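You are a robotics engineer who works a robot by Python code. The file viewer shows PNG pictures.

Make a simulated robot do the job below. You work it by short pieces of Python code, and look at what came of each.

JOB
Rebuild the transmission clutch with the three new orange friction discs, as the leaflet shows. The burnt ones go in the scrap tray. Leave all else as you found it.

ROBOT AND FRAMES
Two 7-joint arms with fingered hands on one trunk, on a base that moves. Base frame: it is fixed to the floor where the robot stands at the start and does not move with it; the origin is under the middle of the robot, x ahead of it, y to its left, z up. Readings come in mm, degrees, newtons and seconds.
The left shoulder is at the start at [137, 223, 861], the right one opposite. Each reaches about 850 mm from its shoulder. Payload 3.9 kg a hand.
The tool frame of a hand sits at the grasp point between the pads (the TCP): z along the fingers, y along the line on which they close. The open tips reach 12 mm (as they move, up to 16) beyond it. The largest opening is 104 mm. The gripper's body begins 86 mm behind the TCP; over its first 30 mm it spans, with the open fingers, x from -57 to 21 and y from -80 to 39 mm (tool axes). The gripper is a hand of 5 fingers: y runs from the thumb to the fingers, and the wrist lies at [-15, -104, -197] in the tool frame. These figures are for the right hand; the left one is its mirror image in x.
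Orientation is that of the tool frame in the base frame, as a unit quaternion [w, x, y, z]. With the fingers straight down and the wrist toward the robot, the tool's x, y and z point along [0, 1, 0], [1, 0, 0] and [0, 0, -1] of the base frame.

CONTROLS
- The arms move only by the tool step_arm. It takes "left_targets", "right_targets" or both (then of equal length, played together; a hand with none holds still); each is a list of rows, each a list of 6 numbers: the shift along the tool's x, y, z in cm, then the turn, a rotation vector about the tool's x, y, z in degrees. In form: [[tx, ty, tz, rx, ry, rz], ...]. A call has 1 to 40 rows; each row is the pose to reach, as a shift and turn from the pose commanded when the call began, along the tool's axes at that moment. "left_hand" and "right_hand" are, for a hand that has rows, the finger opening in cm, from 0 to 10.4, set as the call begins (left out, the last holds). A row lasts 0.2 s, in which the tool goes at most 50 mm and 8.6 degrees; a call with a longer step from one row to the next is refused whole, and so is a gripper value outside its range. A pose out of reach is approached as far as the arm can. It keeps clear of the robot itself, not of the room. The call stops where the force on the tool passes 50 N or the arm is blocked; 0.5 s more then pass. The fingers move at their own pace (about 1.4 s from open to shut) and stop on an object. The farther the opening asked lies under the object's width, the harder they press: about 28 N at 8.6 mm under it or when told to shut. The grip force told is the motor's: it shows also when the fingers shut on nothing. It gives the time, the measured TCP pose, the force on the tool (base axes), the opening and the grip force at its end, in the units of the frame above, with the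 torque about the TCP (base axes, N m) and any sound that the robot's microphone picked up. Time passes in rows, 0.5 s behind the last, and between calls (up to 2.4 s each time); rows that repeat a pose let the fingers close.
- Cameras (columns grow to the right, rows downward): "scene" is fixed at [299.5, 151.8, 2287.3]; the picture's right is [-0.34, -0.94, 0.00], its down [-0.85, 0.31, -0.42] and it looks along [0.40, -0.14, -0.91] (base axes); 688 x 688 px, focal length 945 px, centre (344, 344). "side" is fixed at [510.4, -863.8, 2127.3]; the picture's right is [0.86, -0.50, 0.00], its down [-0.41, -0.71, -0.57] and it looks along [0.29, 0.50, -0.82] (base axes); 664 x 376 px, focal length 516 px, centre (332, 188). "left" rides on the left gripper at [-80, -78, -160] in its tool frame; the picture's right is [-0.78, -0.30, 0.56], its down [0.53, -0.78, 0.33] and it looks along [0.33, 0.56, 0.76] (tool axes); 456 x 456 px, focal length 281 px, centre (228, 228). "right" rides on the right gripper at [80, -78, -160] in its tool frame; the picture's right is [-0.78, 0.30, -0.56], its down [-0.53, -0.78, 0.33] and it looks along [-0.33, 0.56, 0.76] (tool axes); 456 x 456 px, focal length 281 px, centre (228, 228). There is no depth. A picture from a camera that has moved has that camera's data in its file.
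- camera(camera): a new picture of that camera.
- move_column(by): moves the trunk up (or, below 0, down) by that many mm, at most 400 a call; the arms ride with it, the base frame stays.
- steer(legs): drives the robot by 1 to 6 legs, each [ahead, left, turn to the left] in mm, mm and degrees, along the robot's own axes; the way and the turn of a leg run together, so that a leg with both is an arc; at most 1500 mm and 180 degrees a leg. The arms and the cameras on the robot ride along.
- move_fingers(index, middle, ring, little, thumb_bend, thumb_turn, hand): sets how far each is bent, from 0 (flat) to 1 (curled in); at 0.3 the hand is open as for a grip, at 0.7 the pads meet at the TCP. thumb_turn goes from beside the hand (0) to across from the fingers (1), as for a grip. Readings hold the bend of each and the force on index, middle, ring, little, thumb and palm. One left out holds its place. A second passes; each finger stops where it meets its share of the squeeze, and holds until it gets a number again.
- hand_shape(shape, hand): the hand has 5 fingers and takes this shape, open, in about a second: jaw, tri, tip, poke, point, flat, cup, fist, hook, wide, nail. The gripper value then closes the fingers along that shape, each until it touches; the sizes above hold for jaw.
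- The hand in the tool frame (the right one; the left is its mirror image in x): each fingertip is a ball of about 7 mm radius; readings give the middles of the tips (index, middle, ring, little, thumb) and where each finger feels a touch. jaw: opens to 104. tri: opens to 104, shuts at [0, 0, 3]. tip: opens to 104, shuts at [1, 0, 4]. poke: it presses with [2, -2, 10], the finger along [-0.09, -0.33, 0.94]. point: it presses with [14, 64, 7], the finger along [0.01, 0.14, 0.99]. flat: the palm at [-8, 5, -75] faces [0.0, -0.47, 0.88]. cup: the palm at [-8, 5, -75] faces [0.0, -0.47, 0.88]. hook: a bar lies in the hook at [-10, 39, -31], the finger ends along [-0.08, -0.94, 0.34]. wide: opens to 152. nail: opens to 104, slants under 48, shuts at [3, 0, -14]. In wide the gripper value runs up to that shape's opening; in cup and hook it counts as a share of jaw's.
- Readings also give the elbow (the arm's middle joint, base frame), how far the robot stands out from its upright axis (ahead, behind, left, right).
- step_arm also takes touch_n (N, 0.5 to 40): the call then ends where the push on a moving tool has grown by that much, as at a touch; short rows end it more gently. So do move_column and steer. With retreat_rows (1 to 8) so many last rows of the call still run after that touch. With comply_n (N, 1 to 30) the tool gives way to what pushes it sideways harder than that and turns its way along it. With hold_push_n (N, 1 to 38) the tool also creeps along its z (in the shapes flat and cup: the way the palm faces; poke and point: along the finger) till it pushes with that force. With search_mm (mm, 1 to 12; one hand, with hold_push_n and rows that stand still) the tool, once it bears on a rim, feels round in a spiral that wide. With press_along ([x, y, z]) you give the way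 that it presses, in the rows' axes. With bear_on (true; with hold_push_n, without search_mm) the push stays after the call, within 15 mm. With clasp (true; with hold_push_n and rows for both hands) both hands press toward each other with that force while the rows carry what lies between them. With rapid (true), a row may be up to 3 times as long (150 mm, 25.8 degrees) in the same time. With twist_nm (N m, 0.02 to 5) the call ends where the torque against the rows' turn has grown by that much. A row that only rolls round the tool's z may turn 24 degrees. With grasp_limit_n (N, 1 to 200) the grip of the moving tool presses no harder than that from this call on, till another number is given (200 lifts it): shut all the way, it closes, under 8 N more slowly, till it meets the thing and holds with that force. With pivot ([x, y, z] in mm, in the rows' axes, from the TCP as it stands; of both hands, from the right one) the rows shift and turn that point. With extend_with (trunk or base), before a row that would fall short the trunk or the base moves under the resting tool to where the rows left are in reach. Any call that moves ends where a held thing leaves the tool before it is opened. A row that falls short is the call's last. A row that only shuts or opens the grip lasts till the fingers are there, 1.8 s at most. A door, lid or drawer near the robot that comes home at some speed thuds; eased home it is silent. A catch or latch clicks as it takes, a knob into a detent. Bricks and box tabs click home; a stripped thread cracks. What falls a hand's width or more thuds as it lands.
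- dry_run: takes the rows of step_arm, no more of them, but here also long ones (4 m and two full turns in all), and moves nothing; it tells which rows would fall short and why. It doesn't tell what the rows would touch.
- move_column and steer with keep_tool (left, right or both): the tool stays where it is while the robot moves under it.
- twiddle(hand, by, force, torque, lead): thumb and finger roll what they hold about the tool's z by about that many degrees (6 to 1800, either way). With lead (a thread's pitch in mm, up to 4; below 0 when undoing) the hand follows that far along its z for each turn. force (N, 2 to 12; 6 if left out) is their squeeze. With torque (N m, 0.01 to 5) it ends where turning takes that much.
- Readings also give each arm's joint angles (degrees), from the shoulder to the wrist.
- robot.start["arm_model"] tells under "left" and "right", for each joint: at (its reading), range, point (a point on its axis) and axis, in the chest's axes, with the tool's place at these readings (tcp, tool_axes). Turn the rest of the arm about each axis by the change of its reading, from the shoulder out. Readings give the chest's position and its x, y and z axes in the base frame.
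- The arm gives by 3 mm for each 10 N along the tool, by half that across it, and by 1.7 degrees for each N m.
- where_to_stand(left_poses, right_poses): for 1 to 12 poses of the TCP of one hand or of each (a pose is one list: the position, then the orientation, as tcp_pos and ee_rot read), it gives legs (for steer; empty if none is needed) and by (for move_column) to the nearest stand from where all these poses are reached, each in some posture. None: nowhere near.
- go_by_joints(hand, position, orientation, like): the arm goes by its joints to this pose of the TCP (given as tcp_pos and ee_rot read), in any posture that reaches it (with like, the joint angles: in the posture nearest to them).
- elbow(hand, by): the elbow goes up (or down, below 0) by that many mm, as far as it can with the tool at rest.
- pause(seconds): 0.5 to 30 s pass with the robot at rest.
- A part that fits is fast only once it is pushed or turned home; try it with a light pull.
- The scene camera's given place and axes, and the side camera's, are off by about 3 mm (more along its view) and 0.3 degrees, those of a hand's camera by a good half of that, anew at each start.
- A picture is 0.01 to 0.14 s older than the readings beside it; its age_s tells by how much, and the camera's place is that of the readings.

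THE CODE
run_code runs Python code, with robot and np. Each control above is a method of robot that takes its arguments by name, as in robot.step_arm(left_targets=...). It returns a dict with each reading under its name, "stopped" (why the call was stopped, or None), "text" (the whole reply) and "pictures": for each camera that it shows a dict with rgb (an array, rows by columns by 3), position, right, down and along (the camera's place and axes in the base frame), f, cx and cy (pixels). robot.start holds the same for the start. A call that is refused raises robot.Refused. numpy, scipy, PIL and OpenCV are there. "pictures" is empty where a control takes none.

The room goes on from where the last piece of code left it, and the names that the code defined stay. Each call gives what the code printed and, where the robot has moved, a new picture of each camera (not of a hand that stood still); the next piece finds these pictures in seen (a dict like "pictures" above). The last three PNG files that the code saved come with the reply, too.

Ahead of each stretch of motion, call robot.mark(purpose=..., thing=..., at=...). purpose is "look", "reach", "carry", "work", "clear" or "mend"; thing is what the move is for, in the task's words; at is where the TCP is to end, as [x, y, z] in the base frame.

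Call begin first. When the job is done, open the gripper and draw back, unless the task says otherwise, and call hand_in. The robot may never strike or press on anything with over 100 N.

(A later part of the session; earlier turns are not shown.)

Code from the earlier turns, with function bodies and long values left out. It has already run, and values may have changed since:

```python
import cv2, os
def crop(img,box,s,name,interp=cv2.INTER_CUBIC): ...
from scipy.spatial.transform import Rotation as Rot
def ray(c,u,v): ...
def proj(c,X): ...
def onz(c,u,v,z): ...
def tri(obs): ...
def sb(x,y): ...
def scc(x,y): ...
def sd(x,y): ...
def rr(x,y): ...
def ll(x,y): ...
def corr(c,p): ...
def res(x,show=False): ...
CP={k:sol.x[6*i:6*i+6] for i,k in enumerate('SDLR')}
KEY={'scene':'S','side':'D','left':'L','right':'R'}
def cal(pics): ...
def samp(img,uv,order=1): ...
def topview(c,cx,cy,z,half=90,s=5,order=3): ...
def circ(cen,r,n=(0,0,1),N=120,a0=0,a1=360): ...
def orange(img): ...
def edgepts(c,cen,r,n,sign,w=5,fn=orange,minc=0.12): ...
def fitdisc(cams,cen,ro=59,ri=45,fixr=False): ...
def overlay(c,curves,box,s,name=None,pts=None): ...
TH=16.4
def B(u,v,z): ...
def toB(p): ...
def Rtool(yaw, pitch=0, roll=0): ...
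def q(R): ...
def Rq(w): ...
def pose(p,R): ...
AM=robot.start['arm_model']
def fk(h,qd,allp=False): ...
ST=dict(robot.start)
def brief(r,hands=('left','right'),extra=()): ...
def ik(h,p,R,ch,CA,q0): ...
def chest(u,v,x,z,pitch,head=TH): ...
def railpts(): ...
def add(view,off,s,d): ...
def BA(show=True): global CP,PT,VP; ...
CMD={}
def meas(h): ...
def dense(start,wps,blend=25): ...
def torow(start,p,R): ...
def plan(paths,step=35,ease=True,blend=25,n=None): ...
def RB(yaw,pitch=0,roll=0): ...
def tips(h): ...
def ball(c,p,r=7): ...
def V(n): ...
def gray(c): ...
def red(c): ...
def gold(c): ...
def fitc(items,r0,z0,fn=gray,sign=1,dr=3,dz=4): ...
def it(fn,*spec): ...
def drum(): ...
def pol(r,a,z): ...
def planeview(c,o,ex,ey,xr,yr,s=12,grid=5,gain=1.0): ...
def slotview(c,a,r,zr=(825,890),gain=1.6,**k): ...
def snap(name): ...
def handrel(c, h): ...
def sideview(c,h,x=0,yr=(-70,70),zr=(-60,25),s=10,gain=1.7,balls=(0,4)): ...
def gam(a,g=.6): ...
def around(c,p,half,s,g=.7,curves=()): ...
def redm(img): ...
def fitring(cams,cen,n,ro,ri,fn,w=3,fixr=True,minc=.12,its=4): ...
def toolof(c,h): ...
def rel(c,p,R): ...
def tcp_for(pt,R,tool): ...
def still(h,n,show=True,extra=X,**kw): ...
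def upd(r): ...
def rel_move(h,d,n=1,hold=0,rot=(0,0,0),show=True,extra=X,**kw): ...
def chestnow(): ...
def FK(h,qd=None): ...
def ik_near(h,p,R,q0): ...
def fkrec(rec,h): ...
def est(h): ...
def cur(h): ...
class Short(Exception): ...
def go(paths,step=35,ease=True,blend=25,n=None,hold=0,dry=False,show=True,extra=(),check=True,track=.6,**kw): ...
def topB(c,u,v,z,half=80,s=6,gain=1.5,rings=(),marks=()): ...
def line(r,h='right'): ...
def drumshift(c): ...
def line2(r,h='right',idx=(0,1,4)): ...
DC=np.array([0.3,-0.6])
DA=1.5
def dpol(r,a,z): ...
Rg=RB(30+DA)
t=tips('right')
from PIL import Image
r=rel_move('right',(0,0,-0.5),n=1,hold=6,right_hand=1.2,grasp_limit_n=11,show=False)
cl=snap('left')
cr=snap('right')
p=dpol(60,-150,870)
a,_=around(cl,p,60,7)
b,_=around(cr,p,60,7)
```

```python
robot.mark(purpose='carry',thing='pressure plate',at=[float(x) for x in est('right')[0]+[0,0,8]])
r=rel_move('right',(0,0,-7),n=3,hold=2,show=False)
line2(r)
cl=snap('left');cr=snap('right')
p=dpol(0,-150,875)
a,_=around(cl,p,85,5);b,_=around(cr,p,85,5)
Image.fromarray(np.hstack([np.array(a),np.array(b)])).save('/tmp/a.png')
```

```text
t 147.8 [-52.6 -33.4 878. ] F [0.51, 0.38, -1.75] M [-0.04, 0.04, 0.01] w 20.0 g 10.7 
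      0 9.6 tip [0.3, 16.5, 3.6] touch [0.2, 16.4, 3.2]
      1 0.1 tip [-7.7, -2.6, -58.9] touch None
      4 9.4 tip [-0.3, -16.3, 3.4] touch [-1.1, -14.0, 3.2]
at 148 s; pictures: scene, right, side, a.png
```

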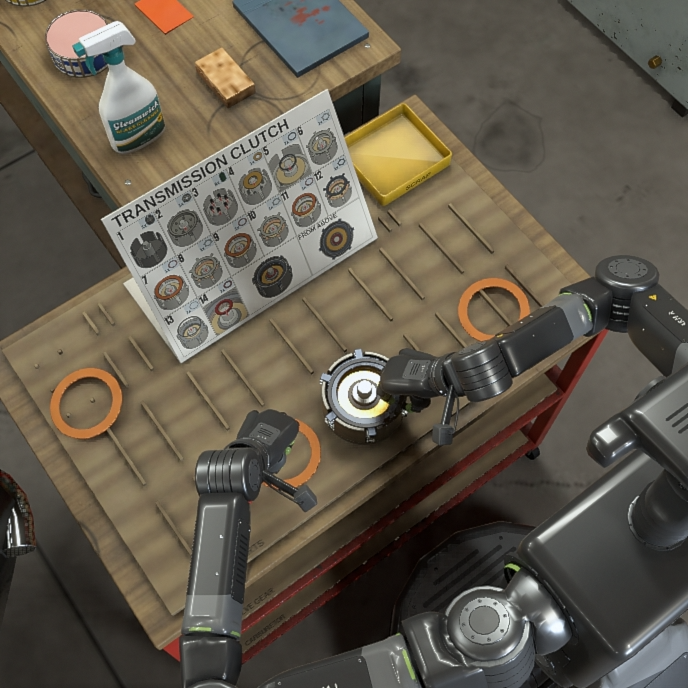

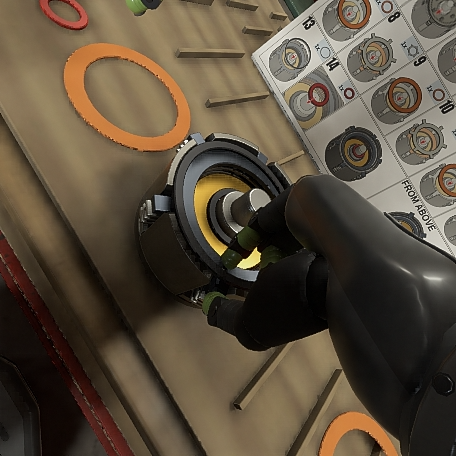

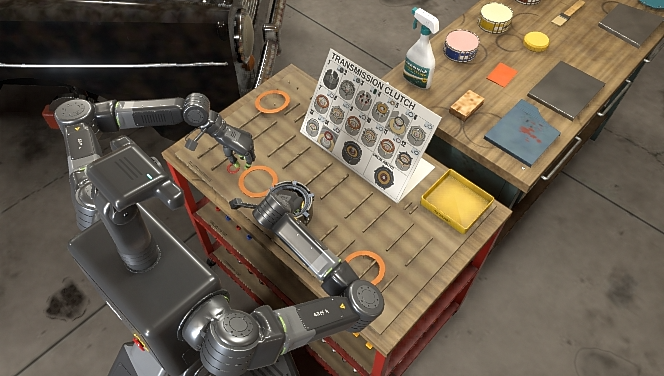

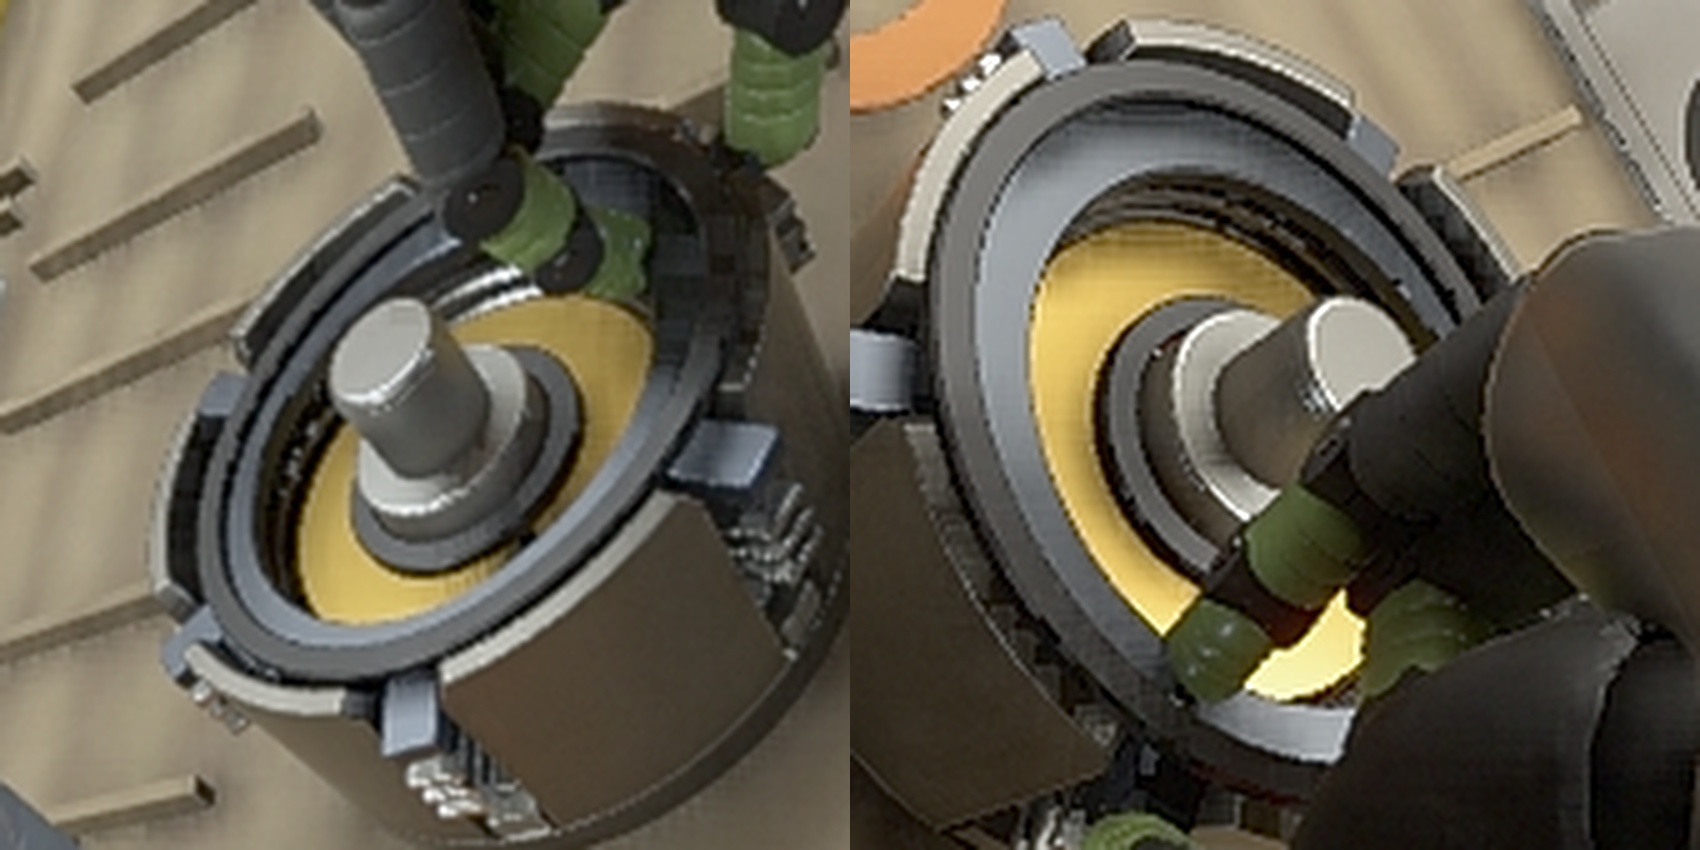

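```python
r=rel_move('right',(0,0,-14),n=4,hold=2,show=False)
line2(r)
cl=snap('left');cr=snap('right')
p=dpol(0,-150,885)
a,_=around(cl,p,85,5);b,_=around(cr,p,85,5)
Image.fromarray(np.hstack([np.array(a),np.array(b)])).save('/tmp/a.png')
```

```text
t 149.2 [-52.  -32.5 890.6] F None M [0.01, -0.01, 0.0] w 12.3 g 11.1 stopped in row 5 (right hand): the held thing left the tool; the commanded pose is now the measured one
      0 0.0 tip [2.3, 6.2, 0.9] touch None
      1 0.0 tip [-7.7, -2.6, -58.9] touch None
      4 0.0 tip [1.2, -4.8, -0.9] touch None
at 149 s; pictures: scene, right, side, a.png
```

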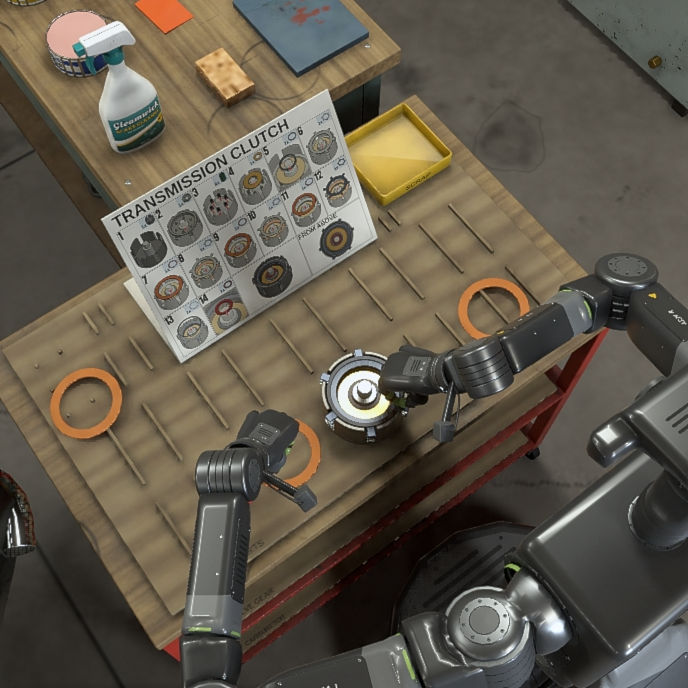

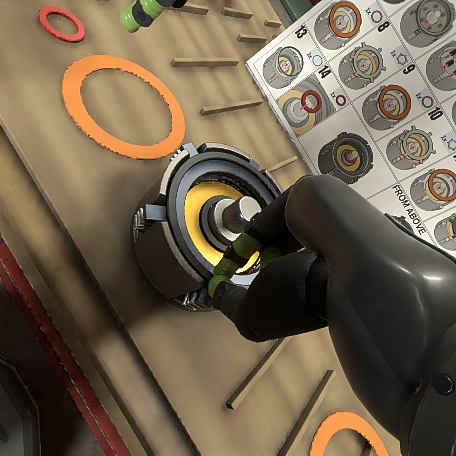

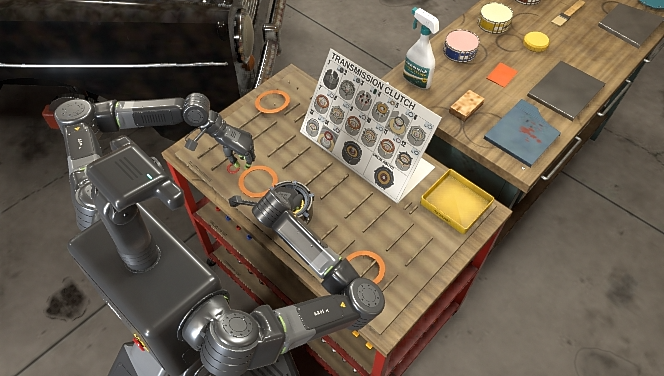

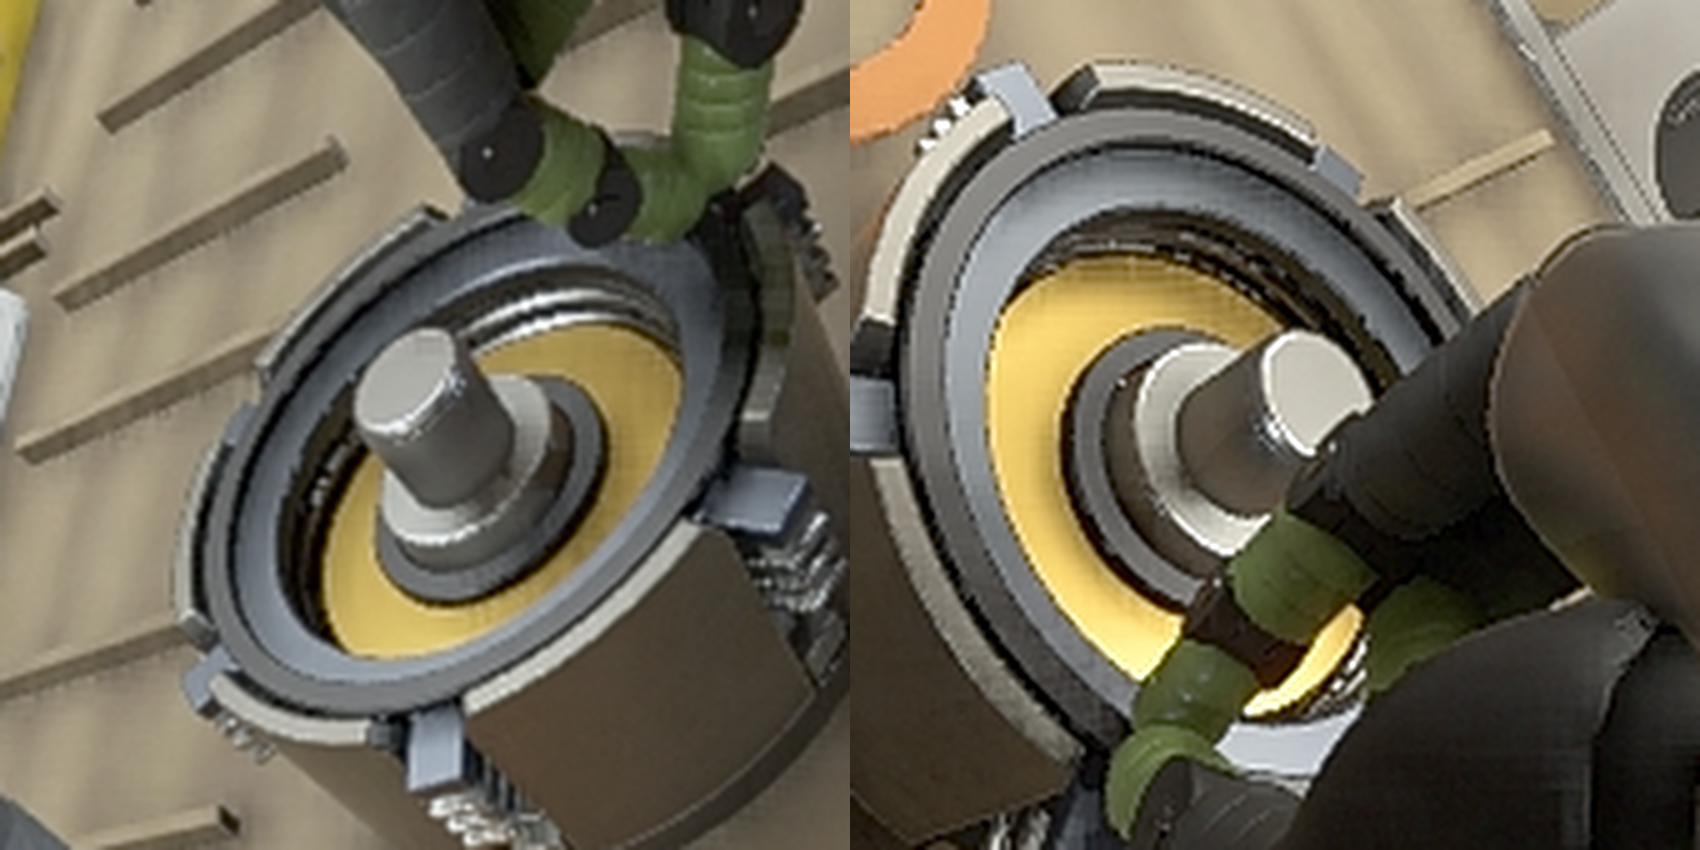

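```python
def dirB(a): 
    t=np.radians(TH+a);return np.array([np.cos(t),np.sin(t),0])
UP=np.array([0,0,1.])
def Rside(h,bis,phi,pit=0):
    # hand stands at board angle bis from the part's centre, its index side faces the centre; phi: lean outward
    n=-dirB(bis);t=dirB(bis+90) if h=='right' else dirB(bis-90)
    z=-UP*np.cos(np.radians(phi))+n*np.sin(np.radians(phi));x=np.cross(t,z)
    return Rot.from_matrix(np.c_[x,t,z])*Rot.from_euler('x',pit,degrees=True)
def margins(h,q_):
    lim=np.array(AM[h]['range']);return np.minimum(q_-lim[:,0],lim[:,1]-q_)
ch,CA=chestnow()
for name,(br,bl) in {'yaw-30':(-120,60),'yaw+30':(-60,120),'vnest':(-90,90)}.items():
  for phi in (20,35):
    print(name,phi)
    for (u,v,z) in [(0,0,853),(0,0,920),(150,0,824),(150,170,824),(150,-170,824),(0,-160,824)]:
        out=[]
        for h,b in(('right',br),('left',bl)):
            p=B(u,v,z)+70*dirB(b);R=Rside(h,b,phi)
            x,e,m=ik(h,p,R,ch,CA,np.array(ST[h+'_joint angles']))
            out.append(f'{h[0]} e{e:5.1f} m{m:5.1f} q{np.round(x).astype(int)}')
        print('  ',(u,v,z),*out)
```

```text
yaw-30 20
   (0, 0, 853) r e  0.0 m  6.6 q[  51   15  -75  118   11 -108  114] l e  0.0 m 41.9 q[ 59  51 -67 102  76 -49  20]
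   (0, 0, 920) r e  0.0 m 17.6 q[  93   16 -101  122   46  -97  144] l e  0.0 m 38.5 q[ 64  52 -62 106  80 -58  23]
   (150, 0, 824) r e  0.0 m 31.4 q[ 60  13 -74  87  18 -84 105] l e  0.0 m 48.6 q[ 63  26 -56  54  83 -57 -11]
   (150, 170, 824) r e  0.0 m  5.6 q[ 69 -17 -83  52  23 -77 112] l e  0.0 m 31.4 q[ 65  31 -41  33  88 -69 -39]
   (150, -170, 824) r e  0.0 m 39.4 q[ 50  36 -60 100  22 -76  93] l e  0.0 m 32.0 q[ 71   9 -74  48  82 -46   6]
   (0, -160, 824) r e  0.0 m 13.8 q[ 33  43 -57 130  10 -91 101] l e  0.0 m 47.9 q[ 62  29 -76  96  56 -50  43]
yaw-30 35
   (0, 0, 853) r e  0.0 m 20.2 q[ 20  10 -51 124 -15 -91  92] l e  0.0 m 50.6 q[ 48  48 -52  93  93 -53   6]
   (0, 0, 920) r e  0.0 m 10.1 q[  31    8  -51  129   -8 -105   93] l e  0.0 m 46.2 q[ 56  51 -53  98  95 -57  13]
   (150, 0, 824) r e  0.0 m 35.7 q[ 41  13 -54  94   2 -73 100] l e  0.0 m 34.0 q[ 63  19 -40  36  90 -67 -24]
   (150, 170, 824) r e  0.0 m 13.2 q[ 58 -10 -75  66   5 -71 119] l e 14.7 m  5.3 q[ 74  25 -59   7 116 -74 -50]
   (150, -170, 824) r e  0.0 m 40.5 q[ 30  32 -36 103  16 -64  84] l e  0.0 m 27.7 q[ 66   5 -56  35  91 -53 -11]
   (0, -160, 824) r e  0.0 m 12.1 q[  5  35 -30 132   3 -72  89] l e  0.0 m 52.8 q[ 54  30 -66  90  73 -45  28]
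yaw+30 20
   (0, 0, 853) r e  0.0 m 45.0 q[ 60  29 -69  99  56 -57  42] l e  0.0 m 11.5 q[ 52  47 -73 133  19 -92 112]
   (0, 0, 920) r e  0.0 m 41.5 q[ 72  31 -73 102  63 -59  47] l e  0.0 m  7.2 q[ 79  49 -88 137  36 -92 123]
   (150, 0, 824) r e  0.0 m 33.5 q[ 68  10 -65  50  76 -50   5] l e  0.0 m 39.3 q[ 54  35 -64  99  23 -76  95]
   (150, 170, 824) r e  9.1 m  0.0 q[ 76 -23 -77   8  91 -39  -4] l e  0.0 m 46.6 q[ 48  56 -56  97  36 -58  81]
   (150, -170, 824) r e  0.0 m 49.1 q[ 61  26 -49  55  80 -59 -12] l e  0.0 m 31.7 q[ 61  10 -75  85  18 -83 106]
   (0, -160, 824) r e  0.0 m 43.7 q[ 40  44 -45 100  68 -58  13] l e  0.0 m 10.4 q[  46   15  -74  115    5 -105  110]
yaw+30 35
   (0, 0, 853) r e  0.0 m 50.2 q[ 53  30 -61  94  71 -50  30] l e  0.0 m  9.1 q[ 32  52 -58 135   8 -75 114]
   (0, 0, 920) r e  0.0 m 45.7 q[ 62  32 -63  98  75 -54  37] l e  0.0 m  3.2 q[ 39  52 -52 141  20 -85 111]
   (150, 0, 824) r e  0.0 m 30.3 q[ 65   7 -55  37  90 -53 -10] l e  0.0 m 41.2 q[ 46  41 -60 103  18 -60 104]
   (150, 170, 824) r e 16.0 m  3.5 q[ 74 -19 -71   7 107 -39 -15] l e  0.0 m 46.9 q[ 39  60 -51  97  38 -40  85]
   (150, -170, 824) r e  0.0 m 34.6 q[ 62  20 -38  37  89 -68 -25] l e  0.0 m 34.9 q[ 44  12 -58  92   3 -73 102]
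   (0, -160, 824) r e  0.0 m 52.8 q[ 34  40 -33  91  83 -62   2] l e  0.0 m 23.6 q[ 26  16 -60 120 -12 -88 104]
vnest 20
   (0, 0, 853) r e  0.0 m 28.5 q[ 55  28 -71 115  26 -77  85] l e  0.0 m 22.0 q[ 50  56 -64 122  39 -60  73]
   (0, 0, 920) r e  0.0 m 24.8 q[ 74  30 -80 119  39 -78  95] l e  0.0 m 18.1 q[ 65  58 -69 126  49 -65  75]
   (150, 0, 824) r e  0.0 m 41.6 q[ 62  19 -70  79  37 -58  68] l e  0.0 m 59.1 q[ 56  37 -60  85  49 -53  50]
   (150, 170, 824) r e  0.0 m 14.3 q[ 71  -9 -81  51  37 -53  77] l e  0.0 m 68.6 q[ 54  52 -56  75  74 -46  21]
   (150, -170, 824) r e  0.0 m 58.5 q[ 54  38 -57  86  49 -53  48] l e  0.0 m 39.4 q[ 63  16 -71  77  37 -57  68]
   (0, -160, 824) r e  0.0 m 24.0 q[ 41  54 -58 120  35 -59  70] l e  0.0 m 31.4 q[ 53  28 -73 113  23 -74  85]
vnest 35
   (0, 0, 853) r e  0.0 m 27.3 q[ 39  31 -57 117  25 -63  80] l e  0.0 m 25.1 q[ 45  62 -63 119  46 -40  74]
   (0, 0, 920) r e  0.0 m 22.5 q[ 56  35 -65 122  34 -67  91] l e  0.0 m 20.2 q[ 46  62 -52 124  55 -50  70]
   (150, 0, 824) r e  0.0 m 45.0 q[ 54  22 -61  80  42 -45  64] l e  0.0 m 62.1 q[ 50  39 -54  81  64 -42  40]
   (150, 170, 824) r e  0.0 m 21.2 q[ 65  -2 -77  58  35 -41  81] l e  0.0 m 63.1 q[ 43  45 -32  67  85 -52   5]
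   (150, -170, 824) r e  0.0 m 61.5 q[ 46  39 -46  82  64 -45  37] l e  0.0 m 44.1 q[ 58  21 -67  78  43 -43  68]
   (0, -160, 824) r e  0.0 m 27.6 q[ 25  54 -41 116  45 -44  61] l e  0.0 m 30.7 q[ 41  32 -62 113  23 -58  83]
at 149 s; pictures: none, as the robot has not moved
```

```python
def rot_between(a,b):
    a=a/np.linalg.norm(a);b=b/np.linalg.norm(b);c=np.cross(a,b);s=np.linalg.norm(c)
    return Rot.from_rotvec(c/s*np.arctan2(s,a@b)) if s>1e-9 else Rot.identity()
TIPS={'right':(np.array([1.,40.5,5]),np.array([0,-40.5,4.])),'left':(np.array([-1.,40.5,5]),np.array([0,-40.5,4.]))}
OFF={'right':np.zeros(3),'left':np.zeros(3)}   # reading minus true (camera frame)
def tabpose(h,cen,ang,z,gap=0,phi=25,rc=80.9):
    # cen: (u,v) of the plate; ang: its turn from the nominal tab angles; z: height of the ball middles
    bis=(-120 if h=='right' else 60)+ang
    R0=Rside(h,bis,phi);ti,tt=TIPS[h];t=R0.apply([0,1,0])
    R=rot_between(R0.apply(ti-tt),t)*R0
    mid=B(cen[0],cen[1],z)+(rc*np.cos(np.radians(30))+gap)*dirB(bis)
    return mid-R.apply((ti+tt)/2)+OFF[h],R
pr,Rr=tabpose('right',DC,DA,893,gap=7);pl,Rl=tabpose('left',DC,DA,893,gap=7)
p0,R0=est('right');pl0,Rl0=est('left')
from scipy.spatial.transform import Slerp
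def sl(a,b,t): return Slerp([0,1],Rot.concatenate([a,b]))(t)
CMD.pop('right',None)
paths={'right':[(p0+[0,0,22]+12*dirB(-150),sl(R0,Rr,.15)),(pr+[0,0,22],sl(R0,Rr,.9)),(pr,Rr)],
       'left':[(pl+[0,0,22]+10*dirB(60),sl(Rl0,Rl,.9)),(pl,Rl)]}
print(go(paths,dry=True,n=14))
print(toB(pr),toB(pl))
```

```text
every row is in reach
True
[-37.64822493 -70.36258898 896.86689165] [ 38.13974552  69.22148849 896.86689165]
at 149 s; pictures: scene, side
```

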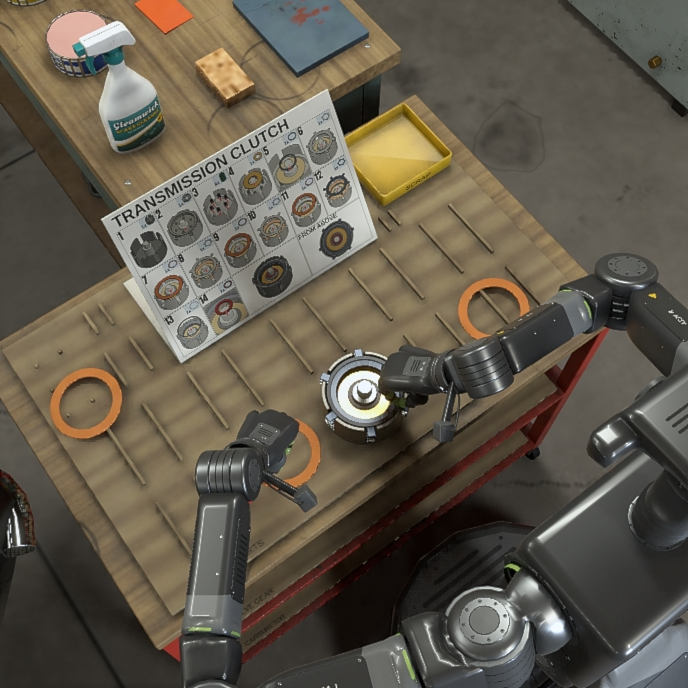

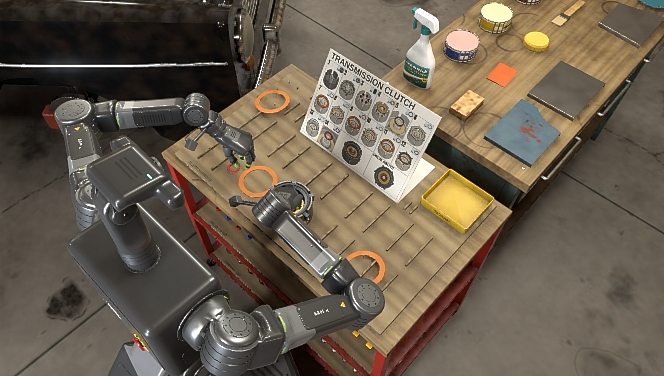

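```python
robot.mark(purpose='mend',thing='pressure plate',at=[float(x) for x in pr])
mid_l=pl0+(pl+[0,0,22]-pl0)*.3
go({'right':[(p0+[0,0,26]+14*dirB(-150),sl(R0,Rr,.2))],'left':[(mid_l,sl(Rl0,Rl,.3))]},n=3,ease=False,left_hand=6.7,right_hand=2.5,grasp_limit_n=20,show=False)
r=go({'right':[(pr+[0,0,20],sl(R0,Rr,.9)),(pr,Rr)],'left':[(pl+[0,0,20]+8*dirB(60),sl(Rl0,Rl,.9)),(pl,Rl)]},n=11,right_hand=6.7,extra=('fingertips',))
```

```text
right est B [-36.9 -68.8 896.6] err [ 0.2  1.7 -0.3] [-0.2  0.  -0. ]
left est B [ 37.5  69.5 898.2] err [-0.7  0.1  1.3] [-0.3  0.1 -0.2]
t 153.0 stopped: None
  right B [-36.9 -68.8 896.6] F [-1.0, 0.1, -1.0] M [0.0, -0.02, 0.01] w 65.9 g 0.1 q [47.9, 15.7, -66.6, 125.3, 7.5, -111.6, 108.0]
    fingertips [[0.4, 40.7, 4.0], [-8.6, -4.0, -46.5], [-25.5, -6.7, -55.6], [-36.1, -7.9, -61.5], [0.2, -40.7, 3.3]]
  left B [ 37.5  69.7 898.2] F [-0.2, 0.0, -0.3] M [0.01, 0.0, -0.01] w 70.3 g 0.0 q [69.8, 56.1, -74.9, 103.2, 88.1, -45.7, 21.1]
    fingertips [[-0.2, 41.6, 4.2], [8.5, -3.5, -46.9], [24.6, -6.7, -55.4], [36.7, -8.6, -61.4], [0.2, -41.8, 2.6]]
at 153 s; pictures: scene, right, left, side
```

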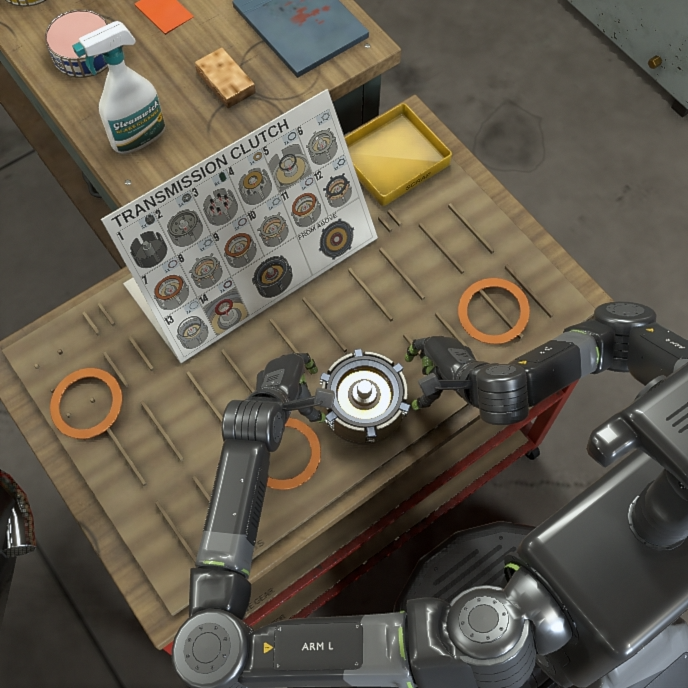

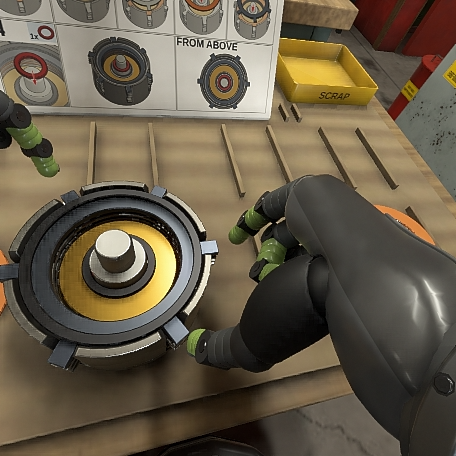

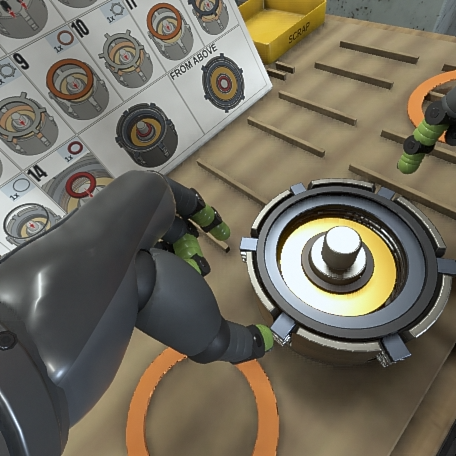

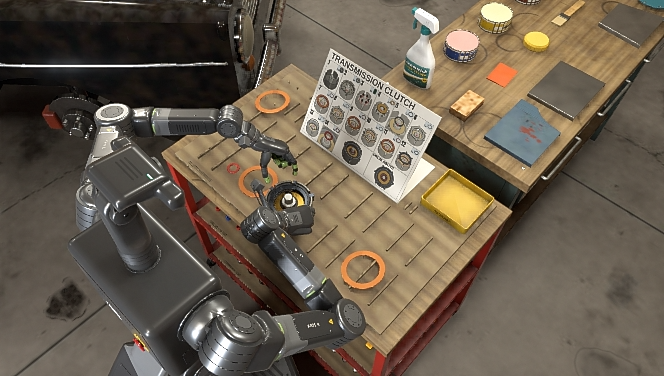

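```python
cl=snap('left');cr=snap('right')
def tabmodel(cen,ang,z,r0=62,r1=75.6,w=6):
    P=[]
    for a in range(30,390,60):
        e=dirB(a+ang);t=dirB(a+ang+90);o=B(cen[0],cen[1],z)
        for s in np.linspace(0,1,6):
            P+= [o+e*(r0+(r1-r0)*s)+t*w,o+e*(r0+(r1-r0)*s)-t*w,o+e*r1+t*w*(2*s-1)]
    return np.array(P)
def topmodel(c,cen,ang,z,half=90,s=5,rings=(46.5,62),gain=1.5,extra=(),tabs=True):
    im=topB(c,cen[0],cen[1],z,half,s,gain,rings)
    for P,col in [(tabmodel(cen,ang,z) if tabs else [],(255,0,0))]+[(e,(0,255,255)) for e in extra]:
        for p in P:
            b=toB(p);cv2.circle(im,(int(round((half-(b[1]-cen[1]))*s)),int(round((half-(b[0]-cen[0]))*s))),1,col,-1)
    return im
Image.fromarray(np.hstack([topmodel(cl,DC,DA,875.3),topmodel(cr,DC,DA,875.3)])).save('/tmp/a.png')
```

```text
at 153 s; pictures: a.png
```

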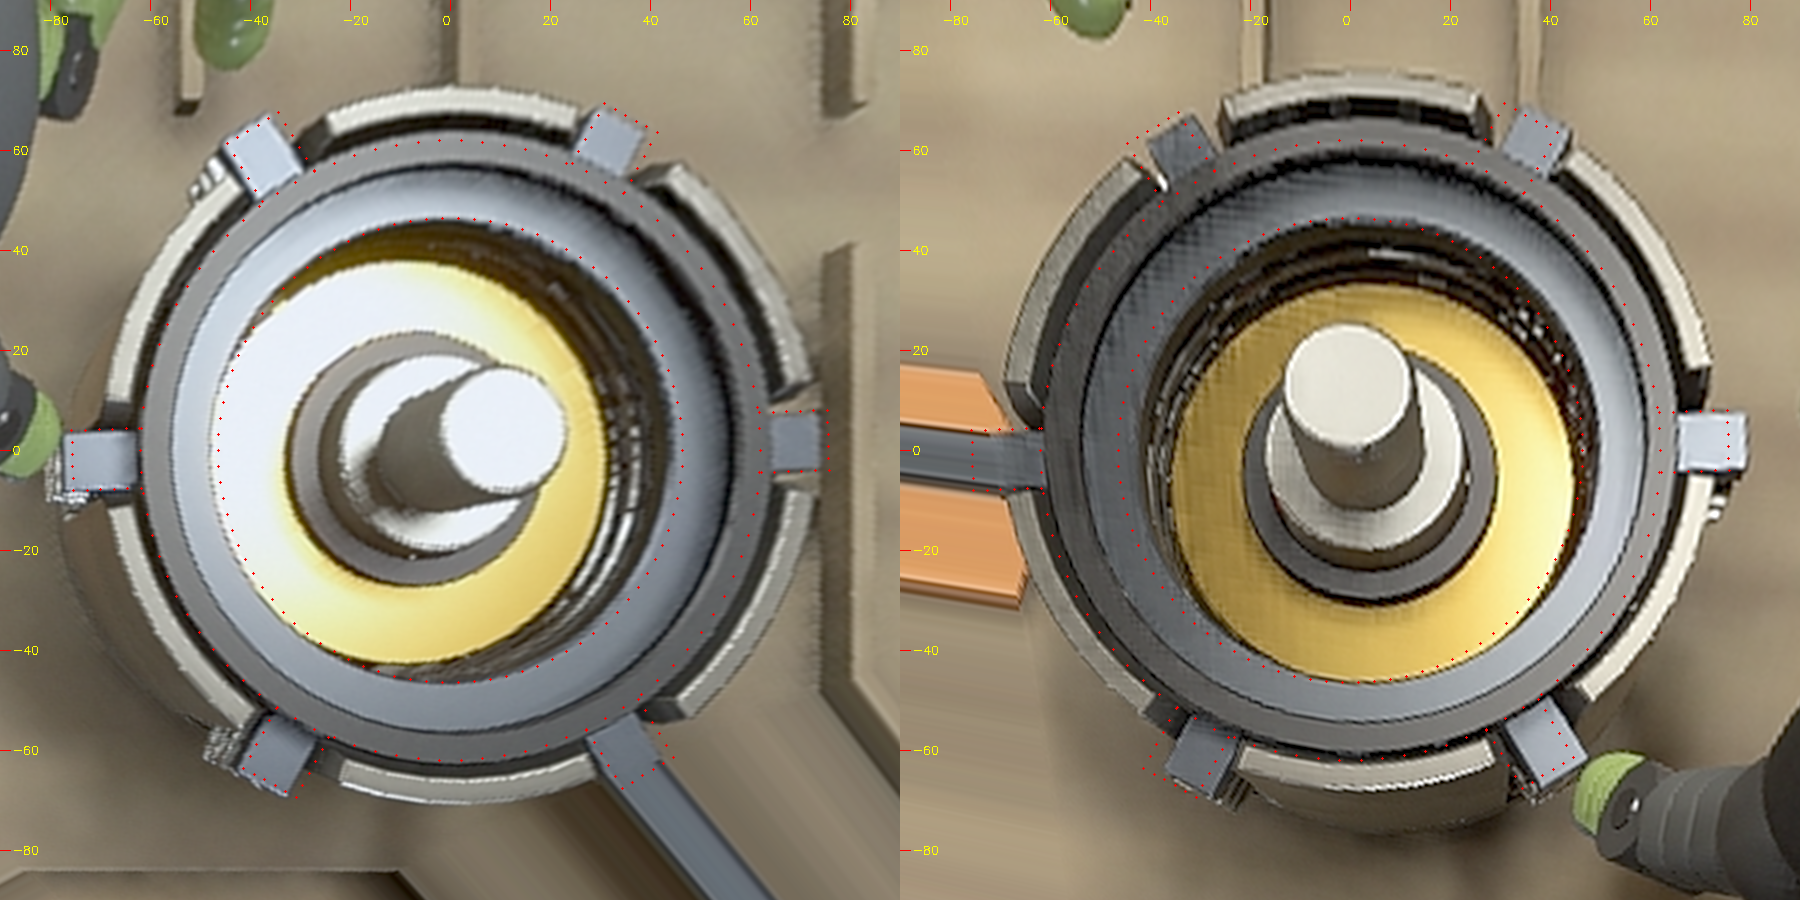

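```python
def tabtiles(c,cen,ang,z,s=10,gain=1.5,angs=(30,90,150,-150,-90,-30)):
    T=[]
    for a in angs:
        im=planeview(c,B(cen[0],cen[1],z),dirB(a+ang-90),dirB(a+ang),(-15,15),(60,90),s=s,grid=5,gain=gain)
        for x in np.arange(-6,6.1,2): cv2.circle(im,(int((x+15)*s),int((90-75.6)*s)),1,(255,0,0),-1)
        for y in np.arange(63.6,76,2):
            for x in(-6,6): cv2.circle(im,(int((x+15)*s),int((90-y)*s)),1,(255,0,0),-1)
        cv2.putText(im,str(a),(230,290),0,.7,(0,255,0),2);T.append(im)
    return np.hstack(T)
Image.fromarray(np.vstack([tabtiles(cl,(DC[0],DC[1]+1.5),DA,875.3),tabtiles(cr,(DC[0]-.5,DC[1]-3.5),DA,875.3)])).save('/tmp/a.png')
print(toB(cl['position']),toB(cr['position']))
```

```text
[ -33.64715449  104.27661106 1075.4575781 ] [-102.23754675  -28.63903126 1074.84346809]
at 153 s; pictures: a.png
```

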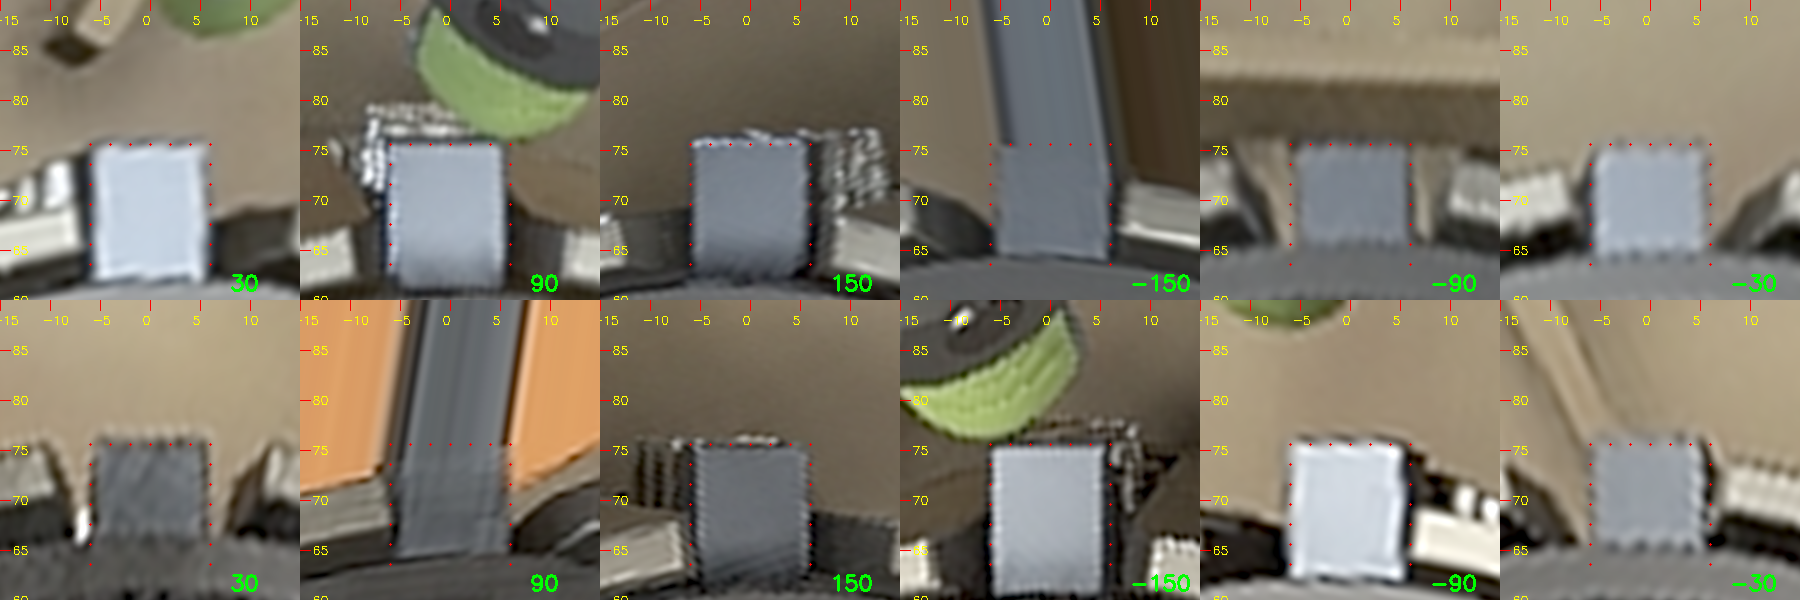

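```python
def Bd(d): return B(d[0],d[1],d[2])-B(0,0,0)
def shifted(c,d):
    e=dict(c);e['position']=np.array(c['position'])-d;return e
oL=Bd([0,1.5,0]);oR=Bd([0,-3.5,.5])
cl2=shifted(cl,oL);cr2=shifted(cr,oR)
tl=tips('left')-oL;tr=tips('right')-oR
def ballcurve(c,p,r=7):
    n=np.array(p)-c['position'];return circ(p,r,n/np.linalg.norm(n),N=36)
def balltile(c,p,half=18,s=10):
    im,_=around(c,p,half,s,g=.75,curves=[ballcurve(c,p)]);return im
Image.fromarray(np.vstack([np.hstack([balltile(cl2,tl[0]),balltile(cl2,tl[4]),balltile(cl2,tr[0])]),np.hstack([balltile(cr2,tr[0]),balltile(cr2,tr[4]),balltile(cr2,tl[0])])])).save('/tmp/a.png')
print([toB(x).round(1) for x in (tl[0],tl[4],tr[0],tr[4])])
print(CP)
```

```text
[array([ 73.4,  47.1, 894.7]), array([1.000e-01, 8.690e+01, 8.955e+02]), array([-5.000e-01, -8.350e+01,  8.929e+02]), array([-71.6, -43.9, 892.9])]
{'S': array([-1.74438074,  1.0579567 , -4.21246752, -0.04012564,  0.36947128,
       -0.03831707]), 'D': array([-1.89643602, -0.45872529, -2.72522545,  0.16977622,  0.17691452,
       -0.07914278]), 'L': array([-0.41121363,  1.58518205, -0.03640461, -0.06705711, -0.02472187,
        0.45110776]), 'R': array([ 0.08388024, -0.02051284,  1.42848392,  0.28575748,  0.03057294,
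       -0.06351393])}
at 153 s; pictures: a.png
```

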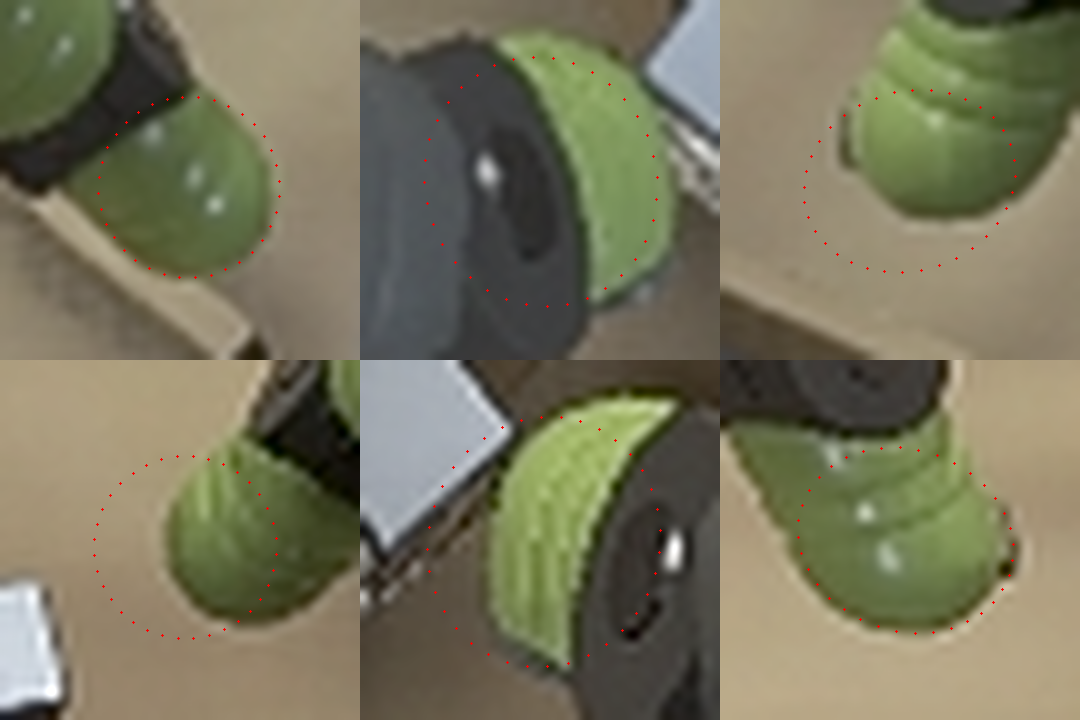

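```python
rr=robot.camera(camera='right');print(rr['text'][:600]);print([k for k in rr if k!='pictures'])
for h in('right','left'):
    c=robot.camera(camera=h)['pictures'][h]
    d=handrel({k:(np.array(v,float) if k in('position','right','down','along') else v) for k,v in c.items()},h)
    print(h,{k:np.round(d[k],3) for k in('position','right','down','along')},c.get('age_s'))
```

```text
taken
['stopped', 'text', 'taken']
right {'position': array([  78.047,  -76.274, -162.118]), 'right': array([-0.776,  0.295, -0.557]), 'down': array([-0.534, -0.778,  0.332]), 'along': array([-0.335,  0.555,  0.761])} 0.04
left {'position': array([ -79.49 ,  -76.998, -159.758]), 'right': array([-0.775, -0.298,  0.558]), 'down': array([ 0.536, -0.776,  0.331]), 'along': array([0.335, 0.556, 0.761])} 0.027
at 153 s; pictures: none, as the robot has not moved
```

```python
MOUNT={'right':np.array([80,-78,-160.]),'left':np.array([-80,-78,-160.])}
def camsnap(h):
    raw=robot.camera(camera=h)['pictures'];c=cal(raw)[KEY[h]];R=Rq(ST[h+'_ee_rot'])
    p=np.array(raw[h]['position'],float)-R.apply(MOUNT[h]);c['tcp']=p;c['R']=R
    c['tips']=p+R.apply(np.array(ST[h+'_fingertips']));return c
cl=camsnap('left');cr=camsnap('right')
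print(toB(cl['tcp']),toB(cr['tcp']),toB(CMD['left'][0]),toB(CMD['right'][0]))
tl=cl['tips']-oL;tr=cr['tips']-oR
Image.fromarray(np.vstack([np.hstack([balltile(cl2,tl[0]),balltile(cl2,tl[4]),balltile(cl2,tr[0])]),np.hstack([balltile(cr2,tr[0]),balltile(cr2,tr[4]),balltile(cr2,tl[0])])])).save('/tmp/a.png')
print([toB(x).round(1) for x in (tl[0],tl[4],tr[0],tr[4])])
```

```text
[ 38.57370875  69.59357101 897.7685513 ] [-36.73228358 -71.93600077 897.71550928] [ 37.75021547  69.39960432 897.64835485] [-37.21255103 -69.41138361 896.70604887]
[array([ 74.5,  47. , 894.3]), array([  1.2,  86.7, 895.1]), array([-3.00e-01, -8.67e+01,  8.94e+02]), array([-71.4, -47.1, 894. ])]
at 153 s; pictures: a.png
```

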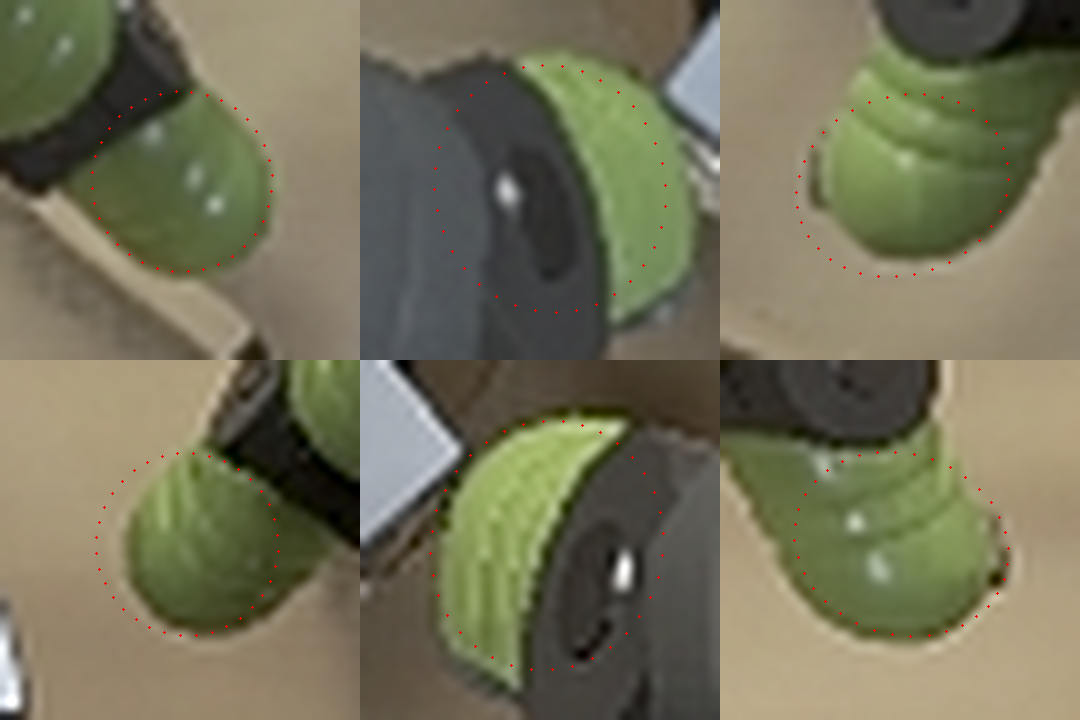

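```python
TIPS={'right':(np.array([-.8,40.7,4.0]),np.array([0,-40.7,3.3])),'left':(np.array([-.2,41.6,4.2]),np.array([-.6,-41.8,2.6]))}
# command frame minus true frame
OFF={'right':CMD['right'][0]-(cr['tcp']-oR),'left':CMD['left'][0]-(cl['tcp']-oL)}
print(OFF)
pr,Rr=tabpose('right',DC,DA,871.8,gap=2.5);pl,Rl=tabpose('left',DC,DA,871.8,gap=2.5)
print(toB(pr),toB(pl),np.degrees((Rr*CMD['right'][1].inv()).as_rotvec()),np.degrees((Rl*CMD['left'][1].inv()).as_rotvec()))
robot.mark(purpose='reach',thing='pressure plate',at=[float(x) for x in pr])
r=go({'right':[(pr,Rr)],'left':[(pl,Rl)]},n=4,hold=1,track=0)
line2(r,'right',(0,4));line2(r,'left',(0,4))
cl=camsnap('left');cr=camsnap('right')
Image.fromarray(np.vstack([tabtiles(cl,(DC[0],DC[1]+1.5),DA,875.3),tabtiles(cr,(DC[0]-.5,DC[1]-3.5),DA,875.3)])).save('/tmp/a.png')
```

```text
{'right': array([-0.18533627, -1.0712978 , -0.50946041]), 'left': array([-1.15873595,  1.02038971, -0.12019645])}
[-35.39774587 -66.36389532 874.76739936] [ 34.99081292  66.03836951 874.59352939] [-0.07813937 -0.33340079  1.24200524] [-0.15312987 -0.75473855 -0.72443106]
right est B [-34.4 -65.1 874.5] err [ 0.6  1.5 -0.2] [ 0.1  0.2 -0.2]
left est B [ 33.7  66.9 874.9] err [-1.4  0.4  0.3] [0.1 0.1 0.1]
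t 154.2 stopped: None
  right B [-34.7 -65.8 874.1] F [0.4, 0.4, 0.3] M [0.04, -0.01, -0.02] w 65.9 g 0.1 q [46.0, 16.8, -68.2, 123.6, 5.4, -107.2, 108.1]
  left B [ 33.4  65.7 874.8] F [0.3, -0.4, 0.6] M [-0.01, -0.01, 0.01] w 70.1 g 0.0 q [68.7, 56.0, -77.6, 103.1, 86.7, -42.0, 20.2]
t 154.2 [-34.4 -65.1 874.5] F None M [0.04, -0.01, -0.02] w 65.9 g 0.1 
      0 0.1 tip [0.4, 40.7, 4.0] touch None
      4 0.0 tip [0.2, -40.7, 3.3] touch None
t 154.2 [ 33.7  66.9 874.9] F None M [-0.01, -0.01, 0.01] w 70.1 g 0.0 
      0 0.2 tip [-0.2, 41.6, 4.2] touch None
      4 0.0 tip [0.2, -41.8, 2.6] touch None
at 154 s; pictures: scene, right, left, side, a.png
```

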